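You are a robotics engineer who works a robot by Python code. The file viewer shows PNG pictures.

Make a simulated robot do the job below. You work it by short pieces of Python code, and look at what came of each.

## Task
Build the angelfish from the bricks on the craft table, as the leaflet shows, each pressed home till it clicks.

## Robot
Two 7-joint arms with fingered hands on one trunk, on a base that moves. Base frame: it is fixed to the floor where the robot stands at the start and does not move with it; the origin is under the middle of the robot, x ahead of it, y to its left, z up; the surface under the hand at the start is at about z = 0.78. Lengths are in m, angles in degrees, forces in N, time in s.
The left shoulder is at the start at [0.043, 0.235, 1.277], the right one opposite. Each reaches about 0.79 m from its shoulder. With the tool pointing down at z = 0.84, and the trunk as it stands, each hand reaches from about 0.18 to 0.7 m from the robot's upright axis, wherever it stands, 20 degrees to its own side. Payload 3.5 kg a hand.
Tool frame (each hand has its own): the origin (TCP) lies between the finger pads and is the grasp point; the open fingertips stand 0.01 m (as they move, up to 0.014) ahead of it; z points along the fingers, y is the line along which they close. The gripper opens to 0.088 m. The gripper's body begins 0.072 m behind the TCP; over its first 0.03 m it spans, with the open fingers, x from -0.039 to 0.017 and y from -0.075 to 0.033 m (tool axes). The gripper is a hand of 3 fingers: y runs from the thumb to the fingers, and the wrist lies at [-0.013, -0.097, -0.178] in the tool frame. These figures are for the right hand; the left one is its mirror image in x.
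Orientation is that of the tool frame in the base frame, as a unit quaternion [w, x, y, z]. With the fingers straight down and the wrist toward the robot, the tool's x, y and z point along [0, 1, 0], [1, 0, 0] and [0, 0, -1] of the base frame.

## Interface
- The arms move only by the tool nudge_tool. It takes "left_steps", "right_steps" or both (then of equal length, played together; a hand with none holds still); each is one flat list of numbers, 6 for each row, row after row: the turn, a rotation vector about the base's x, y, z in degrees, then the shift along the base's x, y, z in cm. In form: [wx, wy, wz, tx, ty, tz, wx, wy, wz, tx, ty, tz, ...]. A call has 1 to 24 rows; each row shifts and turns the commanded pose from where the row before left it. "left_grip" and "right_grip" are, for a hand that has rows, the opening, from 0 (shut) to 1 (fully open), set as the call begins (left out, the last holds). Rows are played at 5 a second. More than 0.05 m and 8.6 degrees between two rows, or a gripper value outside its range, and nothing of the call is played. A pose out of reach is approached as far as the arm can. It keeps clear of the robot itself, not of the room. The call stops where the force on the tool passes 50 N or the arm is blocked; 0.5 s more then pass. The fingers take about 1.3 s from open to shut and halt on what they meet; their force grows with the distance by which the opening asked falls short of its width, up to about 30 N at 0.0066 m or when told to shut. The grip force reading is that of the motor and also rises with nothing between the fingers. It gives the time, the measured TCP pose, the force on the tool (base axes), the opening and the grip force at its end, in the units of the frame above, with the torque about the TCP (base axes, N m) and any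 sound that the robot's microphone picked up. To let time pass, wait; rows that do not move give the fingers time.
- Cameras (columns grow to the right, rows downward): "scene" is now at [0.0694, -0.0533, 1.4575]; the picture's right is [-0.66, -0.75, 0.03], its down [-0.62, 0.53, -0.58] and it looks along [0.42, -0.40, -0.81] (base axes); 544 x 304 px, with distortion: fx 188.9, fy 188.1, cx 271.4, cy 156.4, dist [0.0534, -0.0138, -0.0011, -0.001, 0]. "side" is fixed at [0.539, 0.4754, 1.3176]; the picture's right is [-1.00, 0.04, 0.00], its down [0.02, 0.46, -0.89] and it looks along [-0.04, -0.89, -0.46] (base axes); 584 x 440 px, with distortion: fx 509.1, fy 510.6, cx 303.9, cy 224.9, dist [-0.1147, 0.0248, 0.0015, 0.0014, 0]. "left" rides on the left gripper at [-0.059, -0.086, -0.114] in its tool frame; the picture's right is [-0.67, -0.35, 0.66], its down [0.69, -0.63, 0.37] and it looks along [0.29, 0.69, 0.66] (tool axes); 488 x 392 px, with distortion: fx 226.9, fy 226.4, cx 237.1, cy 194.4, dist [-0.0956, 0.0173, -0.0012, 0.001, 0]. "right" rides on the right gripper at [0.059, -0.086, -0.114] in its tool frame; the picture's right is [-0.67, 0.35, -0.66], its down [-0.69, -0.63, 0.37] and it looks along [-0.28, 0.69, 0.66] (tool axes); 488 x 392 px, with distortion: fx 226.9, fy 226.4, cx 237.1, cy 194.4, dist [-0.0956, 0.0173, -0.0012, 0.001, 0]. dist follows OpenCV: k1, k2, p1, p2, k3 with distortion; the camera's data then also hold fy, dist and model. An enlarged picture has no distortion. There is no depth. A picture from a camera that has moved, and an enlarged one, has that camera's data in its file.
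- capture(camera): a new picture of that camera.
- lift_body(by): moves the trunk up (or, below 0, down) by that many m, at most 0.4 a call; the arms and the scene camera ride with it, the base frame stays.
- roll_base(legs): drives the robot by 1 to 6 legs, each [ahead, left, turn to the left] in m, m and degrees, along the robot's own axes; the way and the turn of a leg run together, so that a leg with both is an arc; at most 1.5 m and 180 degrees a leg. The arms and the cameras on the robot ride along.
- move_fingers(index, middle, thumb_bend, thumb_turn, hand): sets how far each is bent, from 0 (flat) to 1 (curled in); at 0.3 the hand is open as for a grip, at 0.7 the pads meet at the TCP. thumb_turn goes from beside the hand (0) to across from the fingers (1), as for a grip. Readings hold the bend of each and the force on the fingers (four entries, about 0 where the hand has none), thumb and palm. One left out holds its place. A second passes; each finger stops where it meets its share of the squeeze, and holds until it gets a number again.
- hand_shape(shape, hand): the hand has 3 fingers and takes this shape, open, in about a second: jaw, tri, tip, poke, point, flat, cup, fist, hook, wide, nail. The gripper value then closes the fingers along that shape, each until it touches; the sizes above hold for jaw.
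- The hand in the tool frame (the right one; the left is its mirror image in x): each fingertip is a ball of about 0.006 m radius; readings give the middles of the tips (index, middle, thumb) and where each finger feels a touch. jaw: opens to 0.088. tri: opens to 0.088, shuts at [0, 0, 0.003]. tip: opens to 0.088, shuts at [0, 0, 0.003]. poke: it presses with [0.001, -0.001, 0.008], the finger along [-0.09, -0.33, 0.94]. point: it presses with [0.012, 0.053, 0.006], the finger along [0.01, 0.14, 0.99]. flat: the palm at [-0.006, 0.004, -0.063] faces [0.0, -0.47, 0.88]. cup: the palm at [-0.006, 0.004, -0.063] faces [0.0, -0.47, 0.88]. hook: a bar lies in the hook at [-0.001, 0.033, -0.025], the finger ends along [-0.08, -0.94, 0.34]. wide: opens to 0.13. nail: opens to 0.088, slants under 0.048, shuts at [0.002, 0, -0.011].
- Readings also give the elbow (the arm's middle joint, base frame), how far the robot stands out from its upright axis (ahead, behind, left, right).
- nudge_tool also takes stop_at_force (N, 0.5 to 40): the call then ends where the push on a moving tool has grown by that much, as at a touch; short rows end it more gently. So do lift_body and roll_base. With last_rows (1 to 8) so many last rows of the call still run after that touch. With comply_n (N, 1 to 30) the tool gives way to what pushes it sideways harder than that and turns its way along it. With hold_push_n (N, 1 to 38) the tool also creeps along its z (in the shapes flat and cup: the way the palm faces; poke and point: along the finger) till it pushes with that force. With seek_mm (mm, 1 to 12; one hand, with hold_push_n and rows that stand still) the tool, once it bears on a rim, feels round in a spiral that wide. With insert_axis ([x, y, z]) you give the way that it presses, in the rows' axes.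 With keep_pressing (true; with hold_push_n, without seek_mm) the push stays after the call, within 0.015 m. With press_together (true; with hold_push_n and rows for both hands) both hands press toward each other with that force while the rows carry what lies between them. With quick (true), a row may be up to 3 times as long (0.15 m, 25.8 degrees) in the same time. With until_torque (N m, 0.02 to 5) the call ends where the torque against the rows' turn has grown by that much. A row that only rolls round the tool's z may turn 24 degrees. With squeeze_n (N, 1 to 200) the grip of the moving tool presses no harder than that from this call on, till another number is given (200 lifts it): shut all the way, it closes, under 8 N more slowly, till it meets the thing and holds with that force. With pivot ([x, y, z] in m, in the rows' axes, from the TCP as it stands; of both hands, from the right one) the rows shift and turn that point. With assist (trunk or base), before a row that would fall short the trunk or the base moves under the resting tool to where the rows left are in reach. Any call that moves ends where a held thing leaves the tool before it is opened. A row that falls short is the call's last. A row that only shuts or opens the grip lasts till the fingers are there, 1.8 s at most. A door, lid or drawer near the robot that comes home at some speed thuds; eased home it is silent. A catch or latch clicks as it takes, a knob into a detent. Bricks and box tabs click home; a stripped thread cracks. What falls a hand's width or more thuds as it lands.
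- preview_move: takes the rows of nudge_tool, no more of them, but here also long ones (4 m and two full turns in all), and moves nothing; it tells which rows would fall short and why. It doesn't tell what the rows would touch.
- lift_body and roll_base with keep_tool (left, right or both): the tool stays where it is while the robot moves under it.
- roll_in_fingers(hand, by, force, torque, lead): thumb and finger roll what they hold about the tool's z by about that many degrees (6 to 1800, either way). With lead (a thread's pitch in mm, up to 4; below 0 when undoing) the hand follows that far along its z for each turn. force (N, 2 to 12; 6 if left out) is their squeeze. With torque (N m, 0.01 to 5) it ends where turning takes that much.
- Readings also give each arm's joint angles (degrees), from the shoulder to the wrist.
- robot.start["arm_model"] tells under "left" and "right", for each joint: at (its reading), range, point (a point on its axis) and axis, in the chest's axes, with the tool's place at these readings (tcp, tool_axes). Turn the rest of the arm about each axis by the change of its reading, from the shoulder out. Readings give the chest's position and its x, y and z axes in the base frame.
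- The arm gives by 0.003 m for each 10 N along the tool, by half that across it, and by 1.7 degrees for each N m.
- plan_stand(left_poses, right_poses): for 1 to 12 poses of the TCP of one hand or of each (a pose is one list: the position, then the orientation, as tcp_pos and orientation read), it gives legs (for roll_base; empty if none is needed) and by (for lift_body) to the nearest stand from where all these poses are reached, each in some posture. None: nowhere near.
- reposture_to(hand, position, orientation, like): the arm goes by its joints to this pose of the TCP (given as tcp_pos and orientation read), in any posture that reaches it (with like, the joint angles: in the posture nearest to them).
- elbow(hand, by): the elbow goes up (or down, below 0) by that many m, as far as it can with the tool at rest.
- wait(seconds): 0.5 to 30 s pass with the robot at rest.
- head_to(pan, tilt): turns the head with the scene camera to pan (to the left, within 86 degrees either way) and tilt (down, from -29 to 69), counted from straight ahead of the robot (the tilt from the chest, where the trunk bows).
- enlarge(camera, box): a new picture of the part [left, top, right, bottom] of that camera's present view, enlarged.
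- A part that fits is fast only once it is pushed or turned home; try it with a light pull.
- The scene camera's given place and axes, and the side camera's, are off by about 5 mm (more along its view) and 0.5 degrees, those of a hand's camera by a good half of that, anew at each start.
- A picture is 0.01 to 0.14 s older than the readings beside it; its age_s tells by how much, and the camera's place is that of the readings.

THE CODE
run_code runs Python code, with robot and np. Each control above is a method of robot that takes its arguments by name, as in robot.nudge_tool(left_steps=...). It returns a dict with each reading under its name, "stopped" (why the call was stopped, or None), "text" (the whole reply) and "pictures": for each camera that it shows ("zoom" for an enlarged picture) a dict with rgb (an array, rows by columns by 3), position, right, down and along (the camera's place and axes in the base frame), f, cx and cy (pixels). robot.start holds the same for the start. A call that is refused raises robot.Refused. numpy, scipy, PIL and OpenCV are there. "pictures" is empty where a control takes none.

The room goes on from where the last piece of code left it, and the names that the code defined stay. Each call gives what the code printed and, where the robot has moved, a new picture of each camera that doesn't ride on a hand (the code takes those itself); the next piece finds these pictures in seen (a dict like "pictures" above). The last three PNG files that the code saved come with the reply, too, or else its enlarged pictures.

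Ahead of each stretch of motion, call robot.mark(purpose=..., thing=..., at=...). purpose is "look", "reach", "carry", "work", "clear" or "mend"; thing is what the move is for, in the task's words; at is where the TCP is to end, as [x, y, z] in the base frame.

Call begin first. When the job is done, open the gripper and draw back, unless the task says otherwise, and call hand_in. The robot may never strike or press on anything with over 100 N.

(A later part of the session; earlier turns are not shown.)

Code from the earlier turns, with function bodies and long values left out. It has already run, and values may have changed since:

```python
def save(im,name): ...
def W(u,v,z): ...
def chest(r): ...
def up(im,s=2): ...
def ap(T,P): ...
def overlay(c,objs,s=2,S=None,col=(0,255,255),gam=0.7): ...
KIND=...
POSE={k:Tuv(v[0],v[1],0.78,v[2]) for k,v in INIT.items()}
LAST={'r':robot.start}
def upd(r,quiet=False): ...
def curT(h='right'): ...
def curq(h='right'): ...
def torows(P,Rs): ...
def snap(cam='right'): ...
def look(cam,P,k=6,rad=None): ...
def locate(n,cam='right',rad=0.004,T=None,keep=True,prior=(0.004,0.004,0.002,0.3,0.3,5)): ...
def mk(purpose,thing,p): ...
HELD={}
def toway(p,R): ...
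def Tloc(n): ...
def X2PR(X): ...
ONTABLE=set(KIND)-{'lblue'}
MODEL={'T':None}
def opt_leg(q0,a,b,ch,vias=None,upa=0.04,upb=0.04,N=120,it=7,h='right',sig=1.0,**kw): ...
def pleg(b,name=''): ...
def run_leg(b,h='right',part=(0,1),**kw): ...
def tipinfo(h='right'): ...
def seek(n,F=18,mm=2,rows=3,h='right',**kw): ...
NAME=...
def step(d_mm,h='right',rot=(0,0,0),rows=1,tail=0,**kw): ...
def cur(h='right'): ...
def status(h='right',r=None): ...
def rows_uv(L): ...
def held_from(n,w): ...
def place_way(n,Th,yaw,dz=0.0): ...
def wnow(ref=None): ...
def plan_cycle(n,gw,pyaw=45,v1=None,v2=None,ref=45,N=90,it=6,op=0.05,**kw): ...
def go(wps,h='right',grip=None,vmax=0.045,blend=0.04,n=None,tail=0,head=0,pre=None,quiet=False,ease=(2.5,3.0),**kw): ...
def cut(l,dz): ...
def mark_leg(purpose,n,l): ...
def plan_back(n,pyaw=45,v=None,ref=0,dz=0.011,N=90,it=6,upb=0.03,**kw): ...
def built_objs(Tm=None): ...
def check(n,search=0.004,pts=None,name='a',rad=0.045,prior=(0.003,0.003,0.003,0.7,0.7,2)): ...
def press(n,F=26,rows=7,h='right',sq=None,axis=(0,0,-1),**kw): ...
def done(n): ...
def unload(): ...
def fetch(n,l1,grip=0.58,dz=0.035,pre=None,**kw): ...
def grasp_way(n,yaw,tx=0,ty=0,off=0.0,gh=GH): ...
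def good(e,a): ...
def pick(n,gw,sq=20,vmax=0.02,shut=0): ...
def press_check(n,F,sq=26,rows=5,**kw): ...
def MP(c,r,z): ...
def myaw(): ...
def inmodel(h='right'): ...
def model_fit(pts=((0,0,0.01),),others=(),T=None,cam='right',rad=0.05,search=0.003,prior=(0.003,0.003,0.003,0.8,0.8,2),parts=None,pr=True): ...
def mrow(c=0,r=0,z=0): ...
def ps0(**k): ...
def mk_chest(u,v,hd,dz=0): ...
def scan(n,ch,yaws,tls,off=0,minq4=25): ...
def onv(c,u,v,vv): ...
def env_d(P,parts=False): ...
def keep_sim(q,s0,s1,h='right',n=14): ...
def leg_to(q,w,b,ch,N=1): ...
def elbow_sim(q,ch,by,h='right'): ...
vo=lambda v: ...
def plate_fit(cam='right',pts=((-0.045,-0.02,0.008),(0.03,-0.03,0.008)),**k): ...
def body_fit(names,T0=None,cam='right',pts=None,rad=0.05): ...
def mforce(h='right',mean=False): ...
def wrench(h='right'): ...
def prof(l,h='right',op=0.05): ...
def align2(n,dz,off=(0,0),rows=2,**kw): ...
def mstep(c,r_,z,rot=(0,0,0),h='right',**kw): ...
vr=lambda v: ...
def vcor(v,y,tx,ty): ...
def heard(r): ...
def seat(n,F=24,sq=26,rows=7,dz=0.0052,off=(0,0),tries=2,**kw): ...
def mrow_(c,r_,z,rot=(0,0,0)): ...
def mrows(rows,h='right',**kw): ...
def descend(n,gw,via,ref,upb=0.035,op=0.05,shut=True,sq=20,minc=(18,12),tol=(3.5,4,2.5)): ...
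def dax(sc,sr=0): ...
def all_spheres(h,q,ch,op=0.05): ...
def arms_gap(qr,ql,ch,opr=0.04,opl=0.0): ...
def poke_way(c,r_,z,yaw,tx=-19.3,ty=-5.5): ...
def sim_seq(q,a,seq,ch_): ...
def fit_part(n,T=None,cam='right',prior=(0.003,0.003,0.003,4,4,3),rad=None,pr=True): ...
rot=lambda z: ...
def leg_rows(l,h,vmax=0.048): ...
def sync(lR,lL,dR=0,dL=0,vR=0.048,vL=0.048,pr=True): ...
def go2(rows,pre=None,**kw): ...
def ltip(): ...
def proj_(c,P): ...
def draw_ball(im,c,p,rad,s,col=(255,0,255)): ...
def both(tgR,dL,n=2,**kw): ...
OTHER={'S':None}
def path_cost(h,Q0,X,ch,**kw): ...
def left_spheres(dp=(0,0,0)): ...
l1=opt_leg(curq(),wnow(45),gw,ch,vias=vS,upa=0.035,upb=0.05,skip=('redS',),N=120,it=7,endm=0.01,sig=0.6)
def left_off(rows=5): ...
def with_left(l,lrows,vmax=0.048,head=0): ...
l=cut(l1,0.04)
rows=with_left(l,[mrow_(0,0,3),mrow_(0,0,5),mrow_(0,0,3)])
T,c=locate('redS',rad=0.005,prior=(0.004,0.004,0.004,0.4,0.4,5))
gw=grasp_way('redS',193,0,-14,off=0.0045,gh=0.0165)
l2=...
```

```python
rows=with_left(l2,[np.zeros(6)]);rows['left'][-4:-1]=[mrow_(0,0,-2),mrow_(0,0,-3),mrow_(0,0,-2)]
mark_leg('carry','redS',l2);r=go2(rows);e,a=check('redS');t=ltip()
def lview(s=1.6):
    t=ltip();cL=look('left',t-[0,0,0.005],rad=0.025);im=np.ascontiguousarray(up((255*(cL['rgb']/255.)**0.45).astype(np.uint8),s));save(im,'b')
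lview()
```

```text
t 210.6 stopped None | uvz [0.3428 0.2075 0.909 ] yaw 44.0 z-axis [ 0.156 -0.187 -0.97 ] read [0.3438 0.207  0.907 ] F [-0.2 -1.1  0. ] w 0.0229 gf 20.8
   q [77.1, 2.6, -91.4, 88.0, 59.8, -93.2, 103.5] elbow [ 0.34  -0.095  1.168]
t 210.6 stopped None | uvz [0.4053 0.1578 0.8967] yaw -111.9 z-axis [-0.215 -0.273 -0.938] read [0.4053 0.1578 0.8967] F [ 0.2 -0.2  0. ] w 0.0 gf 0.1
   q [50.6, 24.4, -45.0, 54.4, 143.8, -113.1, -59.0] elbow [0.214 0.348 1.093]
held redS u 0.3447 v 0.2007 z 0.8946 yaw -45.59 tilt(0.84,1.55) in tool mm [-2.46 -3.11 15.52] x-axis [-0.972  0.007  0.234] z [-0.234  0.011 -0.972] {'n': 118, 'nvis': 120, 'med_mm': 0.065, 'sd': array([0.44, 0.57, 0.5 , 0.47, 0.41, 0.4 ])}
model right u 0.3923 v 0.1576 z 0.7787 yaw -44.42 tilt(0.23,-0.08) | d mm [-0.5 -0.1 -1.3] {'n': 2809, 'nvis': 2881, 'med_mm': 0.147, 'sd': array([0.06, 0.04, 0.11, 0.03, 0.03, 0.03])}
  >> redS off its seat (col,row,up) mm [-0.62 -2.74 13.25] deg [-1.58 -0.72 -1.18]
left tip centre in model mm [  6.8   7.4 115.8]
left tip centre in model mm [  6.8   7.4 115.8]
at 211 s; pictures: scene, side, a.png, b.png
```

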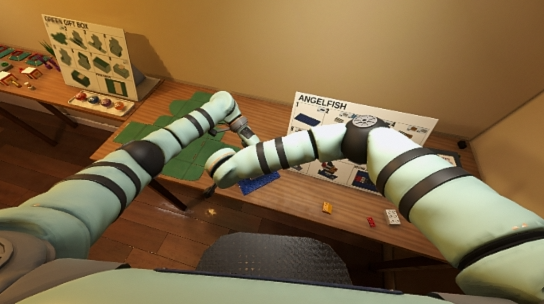

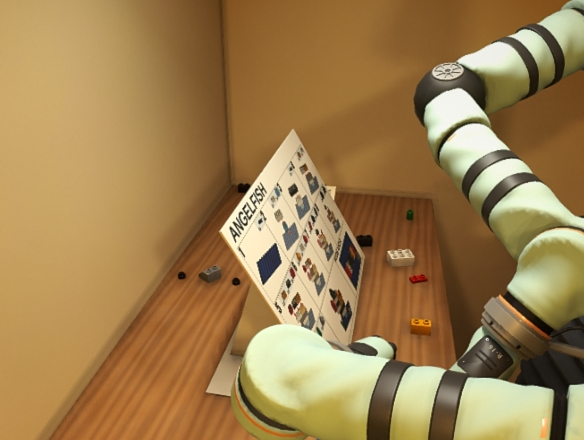

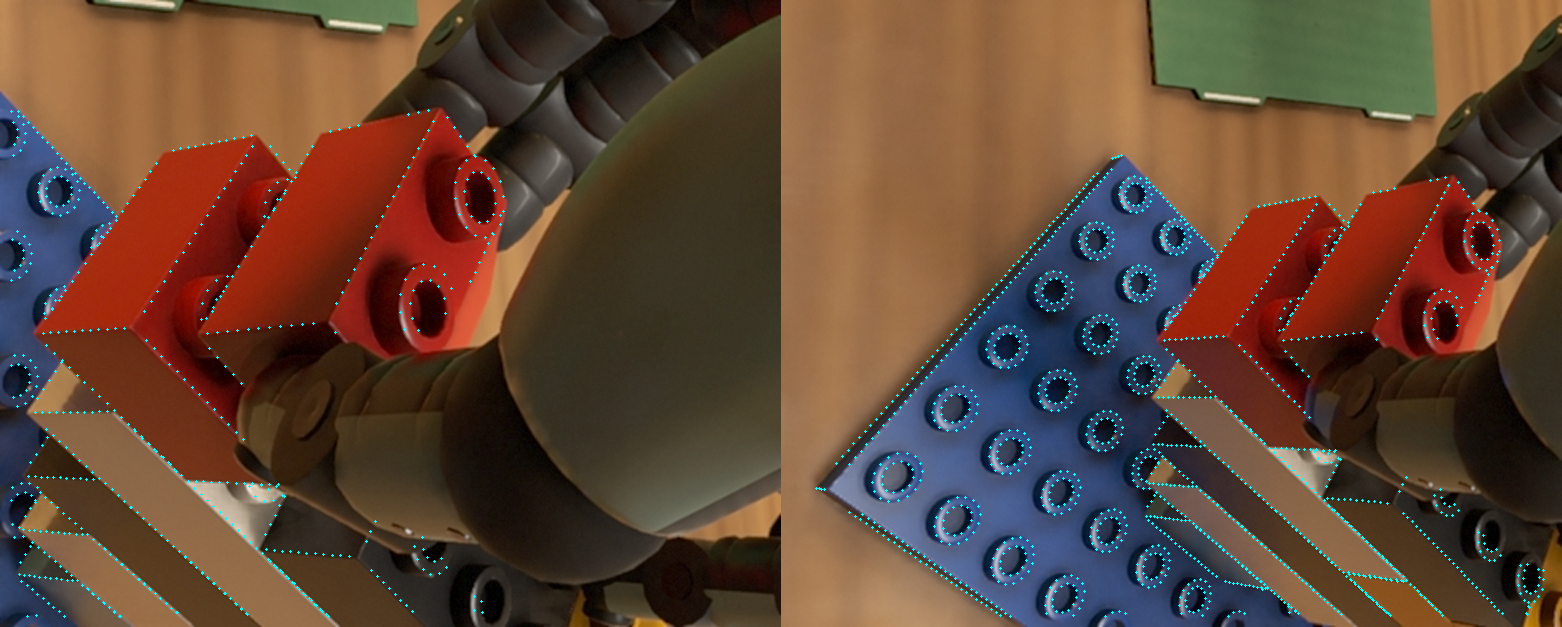

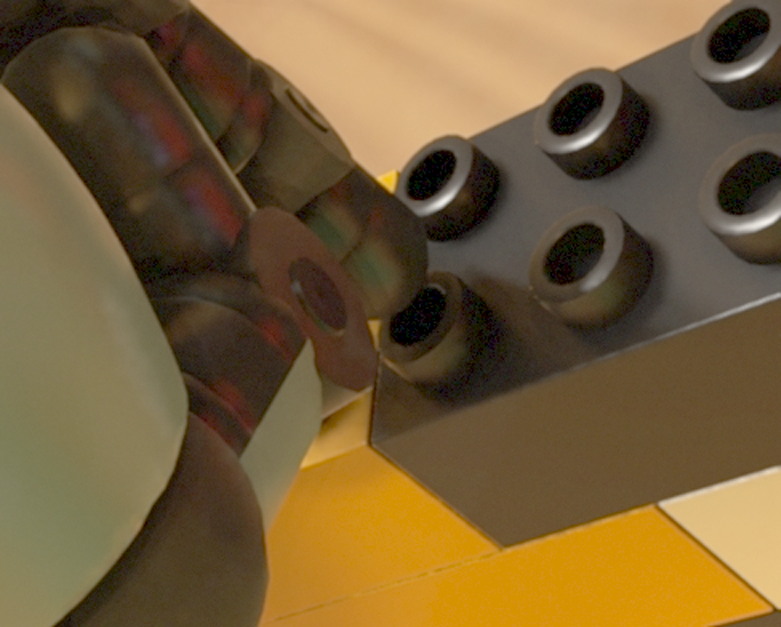

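```python
def left_on(F=20,rows=6):
    mk('work','the fish\'s back, to steady it',cur('left')[0]-[0,0,0.004])
    r=upd(robot.nudge_tool(left_steps=[0]*6*rows,hold_push_n=F,insert_axis=[0,0,-1],comply_n=1,keep_pressing=True));status('left',r);wrench('left');return r
r=left_on(21)
if not heard(r):
    e,a=check('redS',search=0.0024,name=None);align2('redS',0.0055,rows=2);e,a=check('redS',search=0.0024);wrench('left')
    cL=look('left',ap(MODEL['T']@Tloc('redS'),[0,0,0.005]),rad=0.04);save(overlay(cL,built_objs()+[(KIND['redS'],curT()@HELD['redS'])],1.6),'b')
```

```text
t 211.9 stopped None | uvz [0.406  0.1574 0.8915] yaw -111.7 z-axis [-0.209 -0.28  -0.937] read [0.406  0.1574 0.8915] F [-1.1 -0.4 19.1] w 0.0 gf 0.1
   q [50.8, 23.4, -44.9, 52.0, 143.5, -113.5, -60.4] elbow [0.214 0.342 1.093]
   on model F(col,row,z) [  0.6   1.1 -19.1] line at neck joints (col,row) mm [array([ 9.3, 13.9]), array([ 9.9, 15. ])]
held redS u 0.3432 v 0.2012 z 0.8960 yaw -45.53 tilt(0.59,1.60) in tool mm [-2.45 -3.2  15.34] x-axis [-0.973  0.007  0.23 ] z [-0.23   0.009 -0.973] {'n': 121, 'nvis': 121, 'med_mm': 0.064, 'sd': array([0.42, 0.58, 0.49, 0.47, 0.4 , 0.4 ])}
model right u 0.3920 v 0.1588 z 0.7797 yaw -44.35 tilt(0.28,-0.08) | d mm [-0.3  1.2  1. ] {'n': 2806, 'nvis': 2891, 'med_mm': 0.146, 'sd': array([0.06, 0.04, 0.11, 0.03, 0.03, 0.03])}
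  >> redS off its seat (col,row,up) mm [-1.06 -4.01 13.62] deg [-1.41 -0.97 -1.2 ]
t 213.2 stopped None | uvz [0.3492 0.2087 0.9009] yaw 45.4 z-axis [ 0.169 -0.15  -0.974] read [0.3469 0.2088 0.9013] F [-1.  -0.  -0.5] w 0.0229 gf 19.9
   q [75.8, 3.5, -92.5, 87.5, 55.2, -88.7, 102.0] elbow [ 0.343 -0.104  1.164]
   rows 2 err mm [ 4.5 -1.  -1.4] deg [ 0.2  -0.21  0.18]
held redS u 0.3512 v 0.2024 z 0.8865 yaw -44.07 tilt(0.03,-0.29) in tool mm [-2.43 -3.2  15.31] x-axis [-0.973  0.009  0.23 ] z [-0.23   0.009 -0.973] {'n': 121, 'nvis': 122, 'med_mm': 0.058, 'sd': array([0.42, 0.57, 0.49, 0.47, 0.4 , 0.39])}
model right u 0.3939 v 0.1581 z 0.7794 yaw -44.33 tilt(0.24,-0.10) | d mm [ 2.  -0.7 -0.2] {'n': 2761, 'nvis': 2819, 'med_mm': 0.151, 'sd': array([0.06, 0.04, 0.11, 0.03, 0.03, 0.03])}
  >> redS off its seat (col,row,up) mm [2.01 1.71 4.39] deg [ 0.28 -0.02  0.25]
   on model F(col,row,z) [  1.8   0.4 -21.1] line at neck joints (col,row) mm [array([17. ,  8.3]), array([18.7,  8.7])]
at 213 s; pictures: scene, side, a.png, b.png
```

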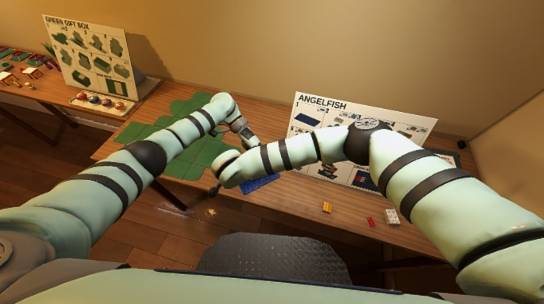

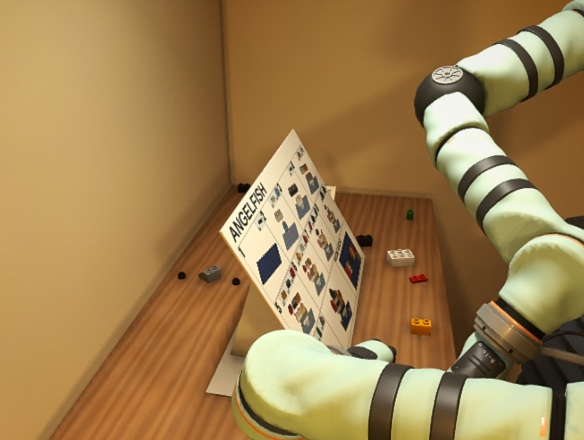

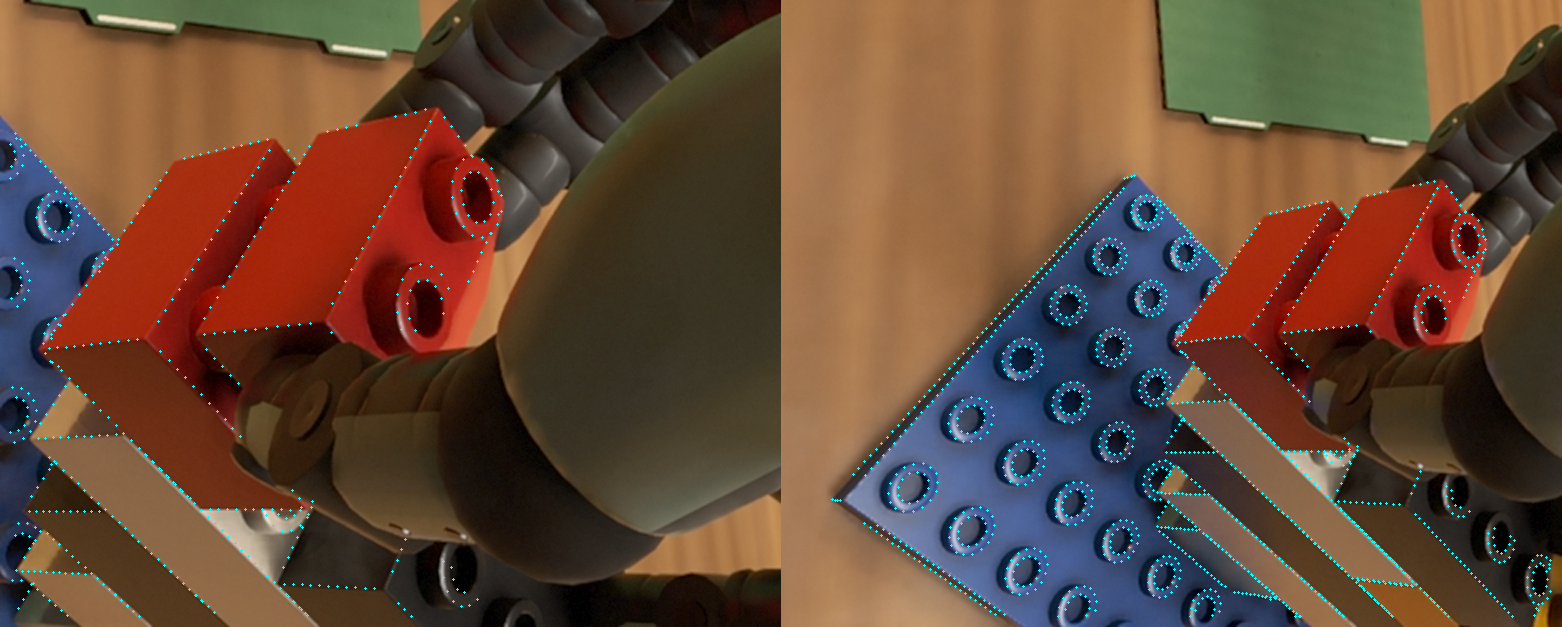

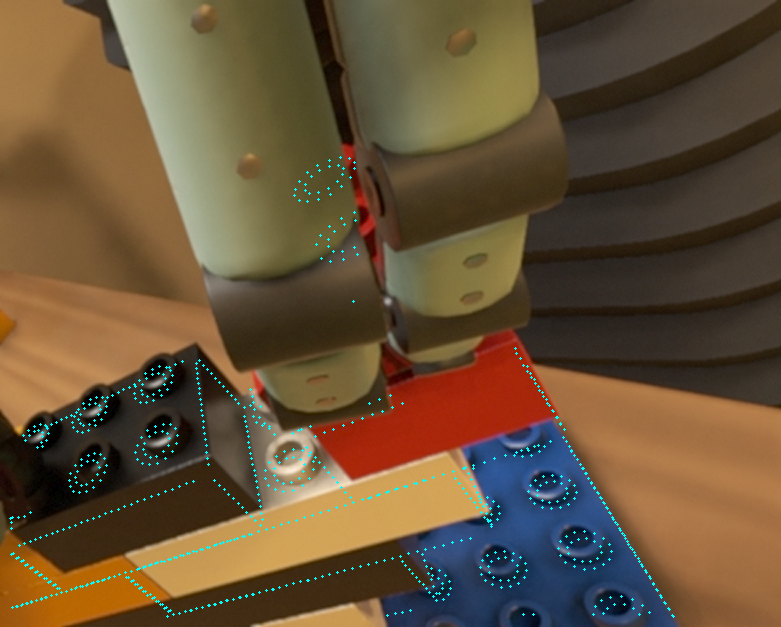

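```python
mrows([mrow_(-1.9,-1.6,0.5,(0,0,-0.2))]);e,a=check('redS',search=0.0024);wrench('left')
if np.linalg.norm(e[:2])<0.0007 and abs(a[2])<1.0:
    r=press('redS',16,rows=7,axis=dax(0.28,0),comply_n=1);wrench();wrench('left');e,a=check('redS');print(heard(r))
```

```text
t 214.1 stopped None | uvz [0.3459 0.2076 0.9012] yaw 45.4 z-axis [ 0.169 -0.149 -0.974] read [0.345  0.2072 0.901 ] F [-0.2 -0.2  0.8] w 0.0229 gf 20.3
   q [75.8, 3.5, -92.5, 88.0, 55.3, -89.2, 102.4] elbow [ 0.342 -0.105  1.164]
held redS u 0.3479 v 0.2013 z 0.8868 yaw -44.13 tilt(0.03,-0.32) in tool mm [-2.43 -3.24 15.26] x-axis [-0.973  0.008  0.23 ] z [-0.229  0.009 -0.973] {'n': 122, 'nvis': 122, 'med_mm': 0.06, 'sd': array([0.41, 0.57, 0.49, 0.46, 0.4 , 0.39])}
model right u 0.3929 v 0.1574 z 0.7789 yaw -44.34 tilt(0.26,-0.15) | d mm [-1.  -0.7 -0.5] {'n': 2691, 'nvis': 2761, 'med_mm': 0.141, 'sd': array([0.06, 0.04, 0.11, 0.03, 0.03, 0.03])}
  >> redS off its seat (col,row,up) mm [ 0.55 -0.21  5.16] deg [ 0.28 -0.05  0.21]
   on model F(col,row,z) [  2.7  -0.1 -21.5] line at neck joints (col,row) mm [array([21.4,  5.5]), array([23.9,  5.4])]
t 215.7 stopped None | uvz [0.3449 0.2086 0.8943] yaw 45.5 z-axis [ 0.169 -0.147 -0.974] read [0.3462 0.2084 0.8941] F [-2.7  3.3 16. ] w 0.0232 gf 20.1
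   q [74.9, 3.1, -93.0, 86.7, 54.0, -87.9, 101.8] elbow [ 0.344 -0.103  1.163]
   >> heard: click
   t 215.7 tips [[0.0053, 0.016, 0.0026], [-0.0095, 0.0171, 0.0026], [-0.0005, -0.021, 0.002]] ff [13.7, 7.6, 0.0, 0.0, 20.7, 0.0] w 0.0232 gf 20.1
   mean [-1.69, 3.26, 9.9] torque [-0.02, 0.05, 0.0]
   on model F(col,row,z) [  4.3  -0.5 -16. ] line at neck joints (col,row) mm [array([-47.1,  -3. ]), array([-41.9,  -3.6])]
   on model F(col,row,z) [ -0.3   0.4 -19.4] line at neck joints (col,row) mm [array([6.2, 5.9]), array([6. , 6.2])]
held redS u 0.3457 v 0.2024 z 0.8819 yaw -44.64 tilt(-0.13,0.13) in tool mm [-2.01 -4.   13.08] x-axis [-0.975 -0.002  0.221] z [-0.221  0.014 -0.975] {'n': 122, 'nvis': 124, 'med_mm': 0.05, 'sd': array([0.41, 0.58, 0.49, 0.47, 0.39, 0.39])}
model right u 0.3920 v 0.1579 z 0.7790 yaw -44.34 tilt(0.29,-0.06) | d mm [-1.   0.5  0.1] {'n': 2699, 'nvis': 2781, 'med_mm': 0.147, 'sd': array([0.06, 0.04, 0.1 , 0.04, 0.05, 0.03])}
  >> redS off its seat (col,row,up) mm [-0.61 -0.79  0.21] deg [ 0.16 -0.42 -0.29]
['heard: click']
at 216 s; pictures: scene, side, a.png
```

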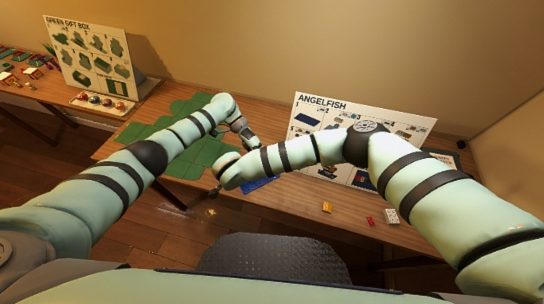

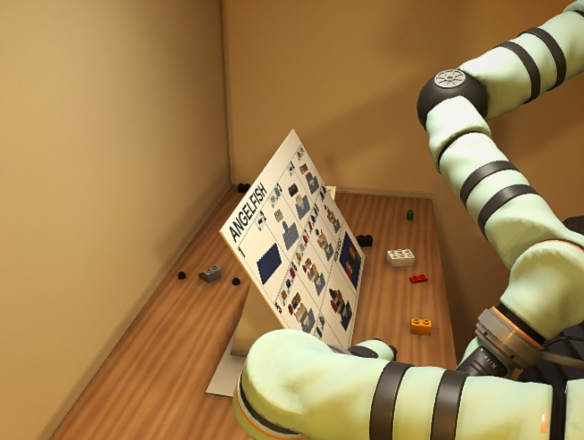

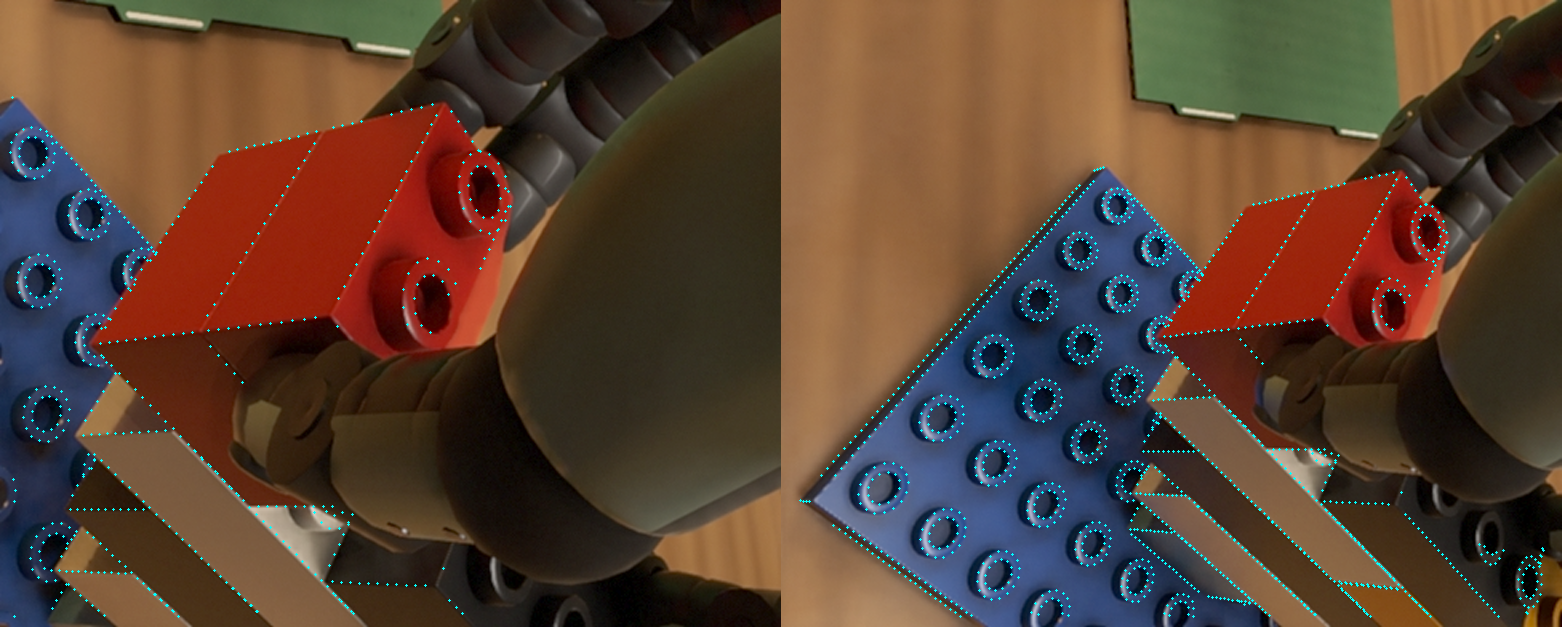

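```python
done('redS');mk('clear',NAME['redS'],cur()[0])
r=mrows([mrow_(-0.8,0,3.0),mrow_(-0.2,0,1.0)],right_grip=0.58);wrench('left')
r=left_off()
ch=chest(LAST['r']);wl=toway(*cur('left'));wl2=wl+[0.01,0.135,0.045,12,0,0]
lL=opt_leg(curq('left'),wl,wl2,ch,upa=0.025,upb=0,N=60,it=4,h='left',op=0.0,sig=0.4);pleg(lL,'left');print(lL['X'][::12].round(3))
OTHER['S']=None
gw=grasp_way('wh3',106,0,0,off=0,gh=0.018)
l1=opt_leg(curq(),wnow(45),gw,ch,vias=[[0.32,0.15,0.96],[0.33,0.0,0.93],[0.36,-0.22,0.88]],upa=0.04,upb=0.05,skip=('wh3',),N=110,it=6,endm=0.01,sig=0.5);pleg(l1)
rows,gp=sync(cut(l1,0.04),lL,vL=0.03)
```

```text
t 216.5 stopped None | uvz [0.3476 0.2057 0.8927] yaw 45.4 z-axis [ 0.169 -0.151 -0.974] read [0.3472 0.2063 0.8907] F [ 0.5 -0.4  0.3] w 0.0313 gf 0.1
   q [74.8, 3.4, -93.0, 86.9, 54.0, -88.0, 101.8] elbow [ 0.34  -0.106  1.159]
   on model F(col,row,z) [  1.3   1.  -21.2] line at neck joints (col,row) mm [array([14.9, 11.9]), array([16.1, 12.8])]
t 217.9 stopped None | uvz [0.4053 0.1558 0.893 ] yaw -111.8 z-axis [-0.209 -0.274 -0.939] read [0.4053 0.1558 0.893 ] F [ 0.1 -0.2  1.3] w 0.0 gf 0.0
   q [50.4, 24.0, -44.9, 53.8, 143.3, -113.1, -59.5] elbow [0.215 0.348 1.093]
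   left on model [-0.2  0.  -1.3]
left cost 0.37 arm/hand/self/joint/err/viol/len [170 117 177  10   0   0  17] qend [  49   39  -39   54  154 -119  -57]
[[   0.405    0.156    0.893 -111.835  -19.494   -5.298]
 [   0.405    0.156    0.911 -111.69   -19.478   -5.297]
 [   0.405    0.161    0.922 -110.679  -19.366   -5.285]
 [   0.406    0.173    0.93  -108.353  -19.217   -5.242]
 [   0.409    0.19     0.937 -105.359  -19.484   -5.121]
 [   0.414    0.211    0.941 -102.349  -20.084   -4.986]
 [   0.416    0.239    0.941  -99.721  -19.932   -5.09 ]
 [   0.416    0.275    0.939  -98.951  -19.359   -5.31 ]]
 cost 0.76 arm/hand/self/joint/err/viol/len [91 70 66 17  1  0 62] qend [  61   74 -122   84  -20   45   26]
rows 15 gaps [35, 34, 31, 8, 53, 117, 183, 242, 293, 338, 355, 355, 355, 355, 355, 355]
at 218 s; pictures: scene, side
```

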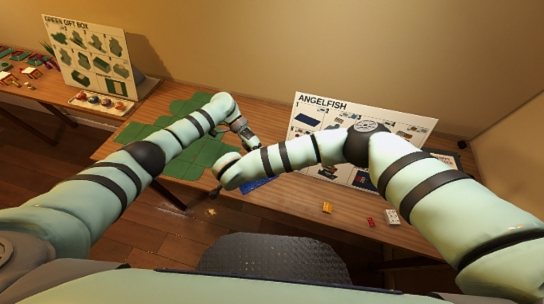

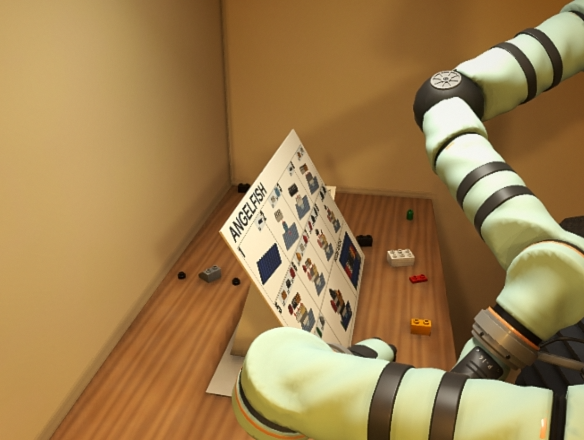

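```python
tipinfo()
wl2=wl+[0.005,0.14,0.045,24,6,0]
lL=opt_leg(curq('left'),wl,wl2,ch,upa=0.02,upb=0,N=60,it=4,h='left',op=0.0,sig=0.4);pleg(lL,'left')
OTHER['S']=np.vstack([left_spheres([0,0,0.01]),left_spheres(W(0,0.02,0.03))])
l1=opt_leg(curq(),wnow(45),gw,ch,vias=[[0.31,0.17,0.96],[0.315,0.02,0.93],[0.36,-0.22,0.88]],upa=0.04,upb=0.05,skip=('wh3',),N=110,it=6,endm=0.01,sig=0.5);pleg(l1)
l=cut(l1,0.04);rows,gp=sync(l,lL,vL=0.035);print(l['X'][::8].round(3))
if gp>=22 and l1['info'][5]<1:
    mark_leg('reach','wh3',l);r=go2(rows,right_grip=0.58)
    T,c=locate('wh3',rad=0.005,prior=(0.004,0.004,0.004,0.4,0.4,5));POSE['wh3']=T;OTHER['S']=None
    gw=grasp_way('wh3',106,0,0,off=0,gh=0.018);descend('wh3',gw,list(gw[:3]+[0,0.002,0.026]),106,upb=0.018)
```

```text
t 217.9 tips [[0.0055, 0.0316, 0.0037], [-0.009, 0.0309, 0.0031], [-0.0005, -0.0315, 0.0026]] ff [0.0, 0.1, 0.1, 0.0, 0.0, 0.0] w 0.0509 gf 0.0
left cost 0.18 arm/hand/self/joint/err/viol/len [170 117 177  19   0   0  17] qend [  42   45  -36   70  141 -102  -50]
 cost 0.89 arm/hand/self/joint/err/viol/len [91 70 51 15  1  0 66 29] qend [  60   75 -121   84  -21   45   27]
rows 16 gaps [35, 34, 37, 47, 50, 98, 157, 210, 256, 298, 341, 356, 356, 356, 356, 356, 356]
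[[  0.348   0.207   0.893  45.31   -0.593 -13.078]
 [  0.347   0.208   0.923  45.474  -0.686 -13.038]
 [  0.338   0.208   0.941  46.621  -1.337 -12.758]
 [  0.321   0.202   0.952  49.873  -2.672 -12.018]
 [  0.311   0.167   0.948  56.69   -3.695 -10.657]
 [  0.319   0.089   0.926  66.458  -3.851  -8.765]
 [  0.335  -0.023   0.899  74.993  -3.644  -6.846]
 [  0.352  -0.145   0.874  81.785  -3.207  -5.031]
 [  0.363  -0.243   0.852  90.732  -2.153  -3.003]
 [  0.366  -0.303   0.834 100.388  -0.835  -1.114]]
t 222.2 stopped None | uvz [ 0.3637 -0.3105  0.8334] yaw 101.6 z-axis [ 0.01   0.013 -1.   ] read [ 0.3626 -0.3114  0.831 ] F [0.2 0.  0. ] w 0.0509 gf 0.1
   q [68.3, 79.7, -125.9, 96.1, -17.0, 36.7, 32.9] elbow [ 0.283 -0.463  1.27 ]
t 222.2 stopped None | uvz [0.4117 0.2957 0.9372] yaw -88.2 z-axis [-0.086 -0.233 -0.969] read [0.4117 0.2957 0.9372] F [-0.   0.6 -0.1] w 0.0 gf 0.0
   q [42.2, 45.4, -35.7, 69.7, 141.0, -102.6, -50.4] elbow [0.148 0.449 1.115]
wh3 right u 0.3697 v -0.3361 z 0.7815 yaw 16.30 tilt(-0.07,-0.17) | d mm [ 1.7 -1.2  2.1] {'n': 275, 'nvis': 289, 'med_mm': 0.059, 'sd': array([0.16, 0.13, 0.31, 0.24, 0.26, 0.16])}
 cost 0.07 arm/hand/self/joint/err/viol/len [ 91  70 229  21   0   0   4] qend [  63   74 -124   85  -18   45   26]
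t 223.1 stopped None | uvz [ 0.3684 -0.3367  0.7967] yaw 106.2 z-axis [ 0.002  0.001 -1.   ] read [ 0.3688 -0.3364  0.7959] F [ 0.3 -0.5 -0.5] w 0.0509 gf 0.1
   q [62.0, 74.4, -123.5, 84.7, -18.5, 44.4, 25.3] elbow [ 0.291 -0.453  1.238]
   rows 2 err mm [ 0.2 -2.2 -2.8] deg [ 0.08 -0.12 -0.1 ]
wh3 right u 0.3697 v -0.3366 z 0.7799 yaw 16.21 tilt(-0.10,-0.32) | d mm [ 0.  -0.5 -1.6] {'n': 203, 'nvis': 219, 'med_mm': 0.072, 'sd': array([0.16, 0.34, 0.39, 0.27, 0.26, 0.26])}
in tool [-1.3 -0.3 16.8] expected [-1. -2. 18.]
t 224.6 stopped None | uvz [ 0.3674 -0.3372  0.7965] yaw 106.5 z-axis [-0.001  0.    -1.   ] read [ 0.3674 -0.3359  0.797 ] F [ 0.1 -0.7 -0.8] w 0.0259 gf 19.9
   q [62.2, 74.3, -123.6, 84.7, -18.8, 44.5, 25.2] elbow [ 0.291 -0.453  1.238]
   tips [[0.0048, 0.0175, 0.0027], [-0.0089, 0.0197, 0.0038], [0.0002, -0.0207, 0.0027]] ff [6.9, 2.7, 0.1, 0.0, 9.6, 0.1]
held wh3 u 0.3705 v -0.3390 z 0.7792 yaw 17.50 tilt(0.13,-0.28) in tool mm [-2.51 -2.55 17.32] x-axis [-1.     0.018 -0.   ] z [-0.    -0.005 -1.   ] {'n': 175, 'nvis': 191, 'med_mm': 0.062, 'sd': array([0.21, 0.37, 0.42, 0.39, 0.33, 0.26])}
at 225 s; pictures: scene, side, a.png
```

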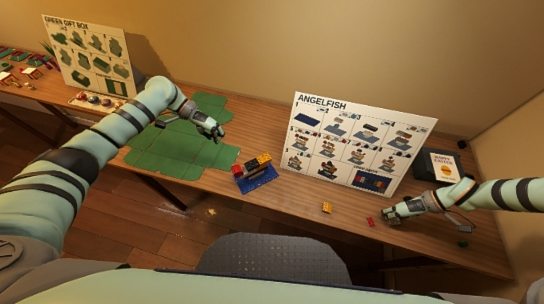

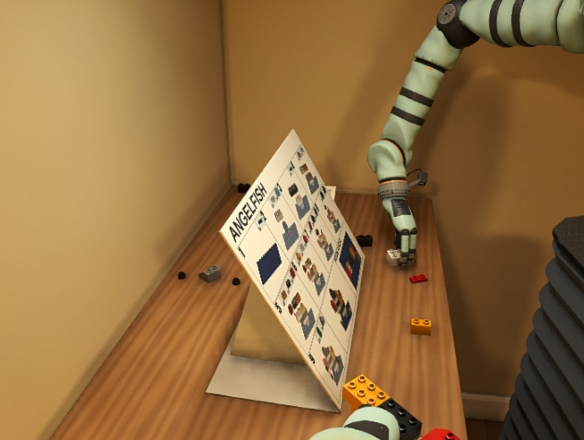

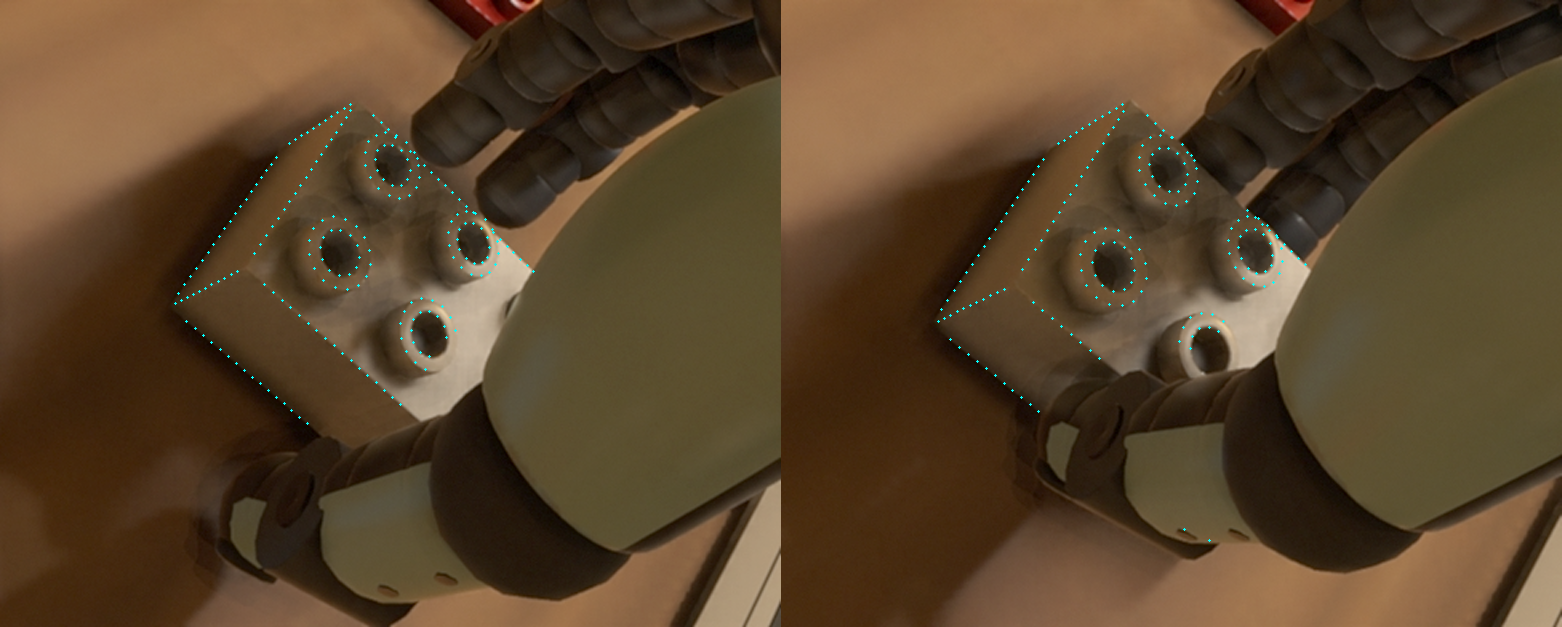

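```python
OTHER['S']=left_spheres()
l2=plan_back('wh3',v=[[0.36,-0.25,0.87],[0.36,-0.05,0.92],[0.375,0.11,0.95]],ref=106,dz=0.013,N=110,it=6,upb=0.03,sig=0.6);print(l2['X'][::10].round(3))
if l2['info'][5]<1 and l2['info'][-1]>25:
    mark_leg('carry','wh3',l2);r=run_leg(l2,vmax=0.048,grip=0,squeeze_n=24);e,a=check('wh3',name=None)
    align2('wh3',0.0056,rows=2);e,a=check('wh3',search=0.0024)
```

```text
back  cost 0.59 arm/hand/self/joint/err/viol/len [ 92  70 116  18   1   0  55  58] qend [  95   15 -111   96   53  -53  113]
[[  0.367  -0.337   0.797 106.474  -0.021   0.039]
 [  0.367  -0.333   0.816 105.804  -0.049   0.008]
 [  0.365  -0.3     0.834 101.28   -0.229  -0.19 ]
 [  0.364  -0.222   0.861  92.462  -0.353  -0.328]
 [  0.37   -0.105   0.893  81.65   -0.05   -0.028]
 [  0.384   0.004   0.922  69.451   0.402   0.317]
 [  0.395   0.084   0.937  57.61    0.655   0.425]
 [  0.392   0.139   0.934  48.941   0.572   0.332]
 [  0.388   0.164   0.924  45.096   0.462   0.248]]
t 228.6 stopped None | uvz [0.3922 0.1685 0.9121] yaw 44.9 z-axis [-0.01  -0.006 -1.   ] read [0.3904 0.1695 0.9114] F [ 0.2 -0.5 -0.1] w 0.0229 gf 24.6
   q [96.5, 14.9, -112.5, 95.1, 53.7, -52.0, 113.5] elbow [ 0.376 -0.124  1.277]
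   rows 14 err mm [5.2 1.5 0.3] deg [-0.21  0.06  0.23]
held wh3 u 0.3931 v 0.1644 z 0.8955 yaw -45.08 tilt(-0.30,1.71) in tool mm [-3.6  -2.11 16.62] x-axis [-1.     0.001 -0.027] z [ 0.027  0.006 -1.   ] {'n': 180, 'nvis': 183, 'med_mm': 0.065, 'sd': array([0.18, 0.4 , 0.43, 0.41, 0.32, 0.23])}
model right u 0.3948 v 0.1628 z 0.7795 yaw -43.99 tilt(0.12,-0.03) | d mm [2.9 4.9 0.4] {'n': 3017, 'nvis': 3141, 'med_mm': 0.143, 'sd': array([0.03, 0.03, 0.11, 0.03, 0.02, 0.03])}
  >> wh3 off its seat (col,row,up) mm [ 5.47 -0.17 13.59] deg [-0.95 -1.52 -1.11]
t 229.4 stopped None | uvz [0.3848 0.1712 0.9044] yaw 45.8 z-axis [-0.012  0.022 -1.   ] read [0.3863 0.172  0.9033] F [-0.2 -0.4 -0.1] w 0.0229 gf 23.8
   q [94.2, 14.4, -112.9, 94.4, 49.0, -50.8, 115.2] elbow [ 0.374 -0.127  1.267]
   rows 2 err mm [-3.6 -0.8  0.2] deg [-0.12 -0.32 -0.17]
held wh3 u 0.3857 v 0.1675 z 0.8877 yaw -44.33 tilt(-0.07,0.06) in tool mm [-3.56 -2.14 16.66] x-axis [-1.    -0.002 -0.025] z [ 0.025  0.008 -1.   ] {'n': 177, 'nvis': 184, 'med_mm': 0.063, 'sd': array([0.17, 0.38, 0.4 , 0.39, 0.31, 0.22])}
model right u 0.3918 v 0.1624 z 0.7795 yaw -43.88 tilt(0.14,0.08) | d mm [-3.  -0.5  0. ] {'n': 2694, 'nvis': 2777, 'med_mm': 0.125, 'sd': array([0.03, 0.03, 0.11, 0.03, 0.02, 0.03])}
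  >> wh3 off its seat (col,row,up) mm [-0.12 -0.86  5.8 ] deg [ 0.16 -0.14 -0.44]
at 229 s; pictures: scene, side, a.png
```

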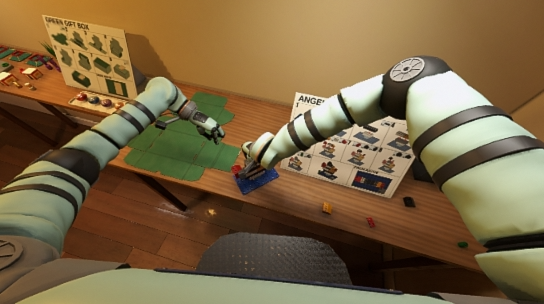

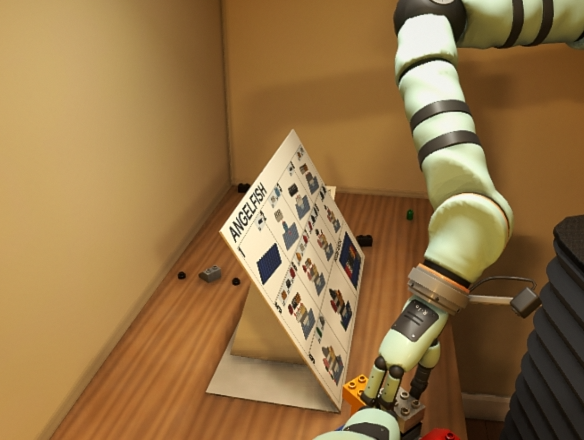

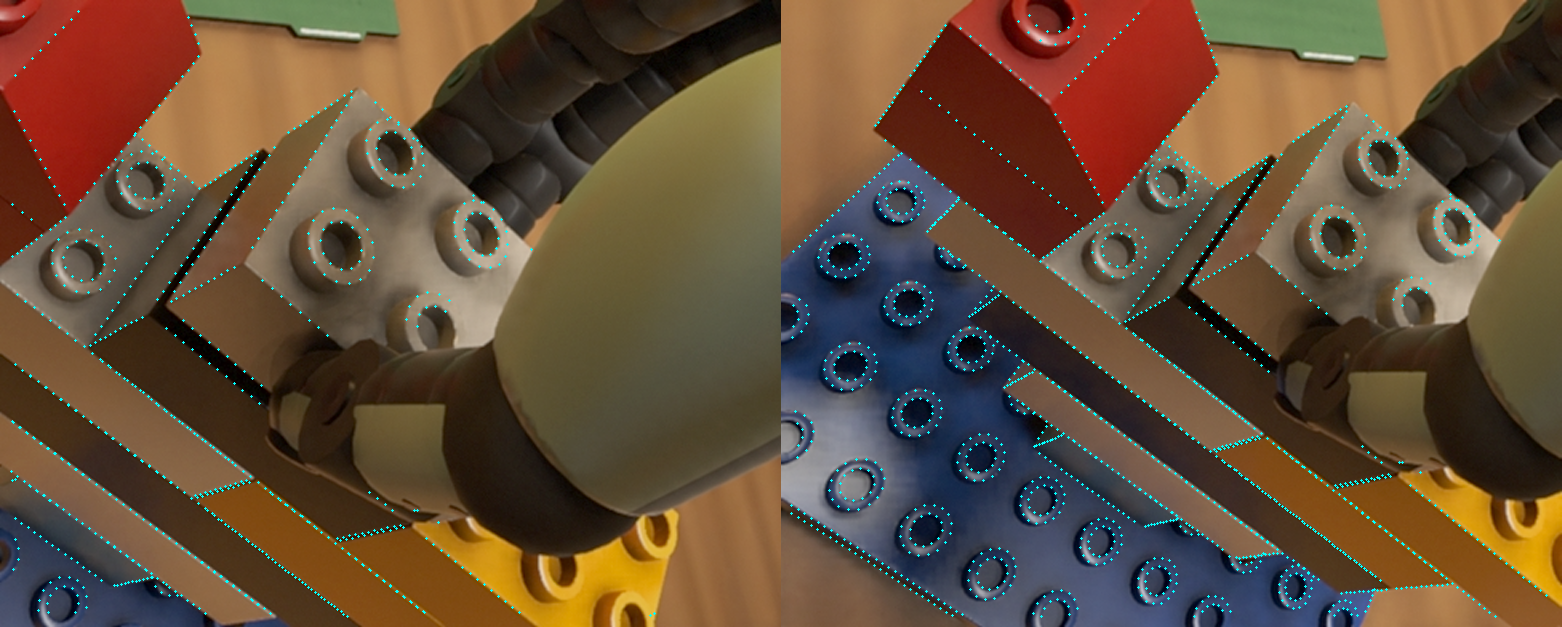

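```python
def finish(n,F,axis=(0,0,-1),rows=7,tol=0.0007,off=(0,0),zt=0.0049,tries=2,**kw):
    global e,a
    for k in range(tries+1):
        d=e[:2]-np.array(off)
        if np.linalg.norm(d)<tol and abs(a[2])<1.0: break
        if k==tries: print('not aligned');return False
        mk('carry',NAME[n],cur()[0]);mrows([mrow_(-d[0]*1000,-d[1]*1000,(zt-e[2])*1000,(0,0,-a[2] if abs(a[2])>0.3 else 0))]);e,a=check(n,search=0.0024)
    r=press(n,F,rows=rows,axis=axis,comply_n=1,**kw);wrench();e,a=check(n);print('HEARD',heard(r))
    return heard(r)==['heard: click']
ok=finish('wh3',24,dax(0.05,0))
```

```text
t 229.8 stopped None | uvz [0.3875 0.1718 0.9036] yaw 46.3 z-axis [-0.013  0.021 -1.   ] read [0.3869 0.1722 0.9032] F [-0.5 -0.3 -0.6] w 0.0229 gf 24.5
   q [94.2, 14.4, -112.9, 94.3, 48.9, -50.2, 114.6] elbow [ 0.377 -0.124  1.269]
held wh3 u 0.3885 v 0.1682 z 0.8868 yaw -43.82 tilt(-0.06,-0.01) in tool mm [-3.58 -2.05 16.7 ] x-axis [-1.    -0.002 -0.025] z [ 0.025  0.005 -1.   ] {'n': 179, 'nvis': 184, 'med_mm': 0.068, 'sd': array([0.17, 0.4 , 0.41, 0.4 , 0.32, 0.22])}
model right u 0.3943 v 0.1628 z 0.7793 yaw -43.89 tilt(0.16,0.06) | d mm [ 2.4  0.4 -0.2] {'n': 2773, 'nvis': 2880, 'med_mm': 0.133, 'sd': array([0.03, 0.03, 0.11, 0.03, 0.02, 0.03])}
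  >> wh3 off its seat (col,row,up) mm [-0.12 -0.39  5.12] deg [ 0.21 -0.11  0.07]
t 231.4 stopped None | uvz [0.3866 0.173  0.8949] yaw 46.3 z-axis [-0.013  0.027 -1.   ] read [0.387  0.1733 0.8951] F [-0.4  0.6 24.1] w 0.0246 gf 23.9
   q [92.6, 13.8, -113.0, 92.5, 47.8, -49.6, 113.9] elbow [ 0.373 -0.127  1.261]
   >> heard: click
   t 231.4 tips [[0.0032, 0.0167, 0.003], [-0.0083, 0.0184, 0.0016], [0.0003, -0.0202, 0.0021]] ff [17.4, 8.1, 0.0, 0.1, 25.4, 0.1] w 0.0246 gf 23.9
   mean [0.15, 0.5, 15.48] torque [0.02, 0.0, 0.01]
   on model F(col,row,z) [  0.8  -0.1 -24.1] line at neck joints (col,row) mm [array([-10.5,   1.9]), array([-9.9,  1.8])]
held wh3 u 0.3875 v 0.1692 z 0.8804 yaw -43.73 tilt(-0.29,-0.35) in tool mm [-3.69 -2.26 14.39] x-axis [-1.    -0.    -0.028] z [ 0.028  0.003 -1.   ] {'n': 177, 'nvis': 182, 'med_mm': 0.069, 'sd': array([0.17, 0.43, 0.43, 0.4 , 0.3 , 0.23])}
model right u 0.3924 v 0.1634 z 0.7783 yaw -43.92 tilt(0.21,-0.01) | d mm [-1.8  0.6 -1. ] {'n': 2677, 'nvis': 2786, 'med_mm': 0.135, 'sd': array([0.03, 0.03, 0.11, 0.03, 0.02, 0.03])}
  >> wh3 off its seat (col,row,up) mm [ 0.14  0.52 -0.33] deg [ 0.59 -0.13  0.19]
HEARD ['heard: click']
at 231 s; pictures: scene, side, a.png
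```

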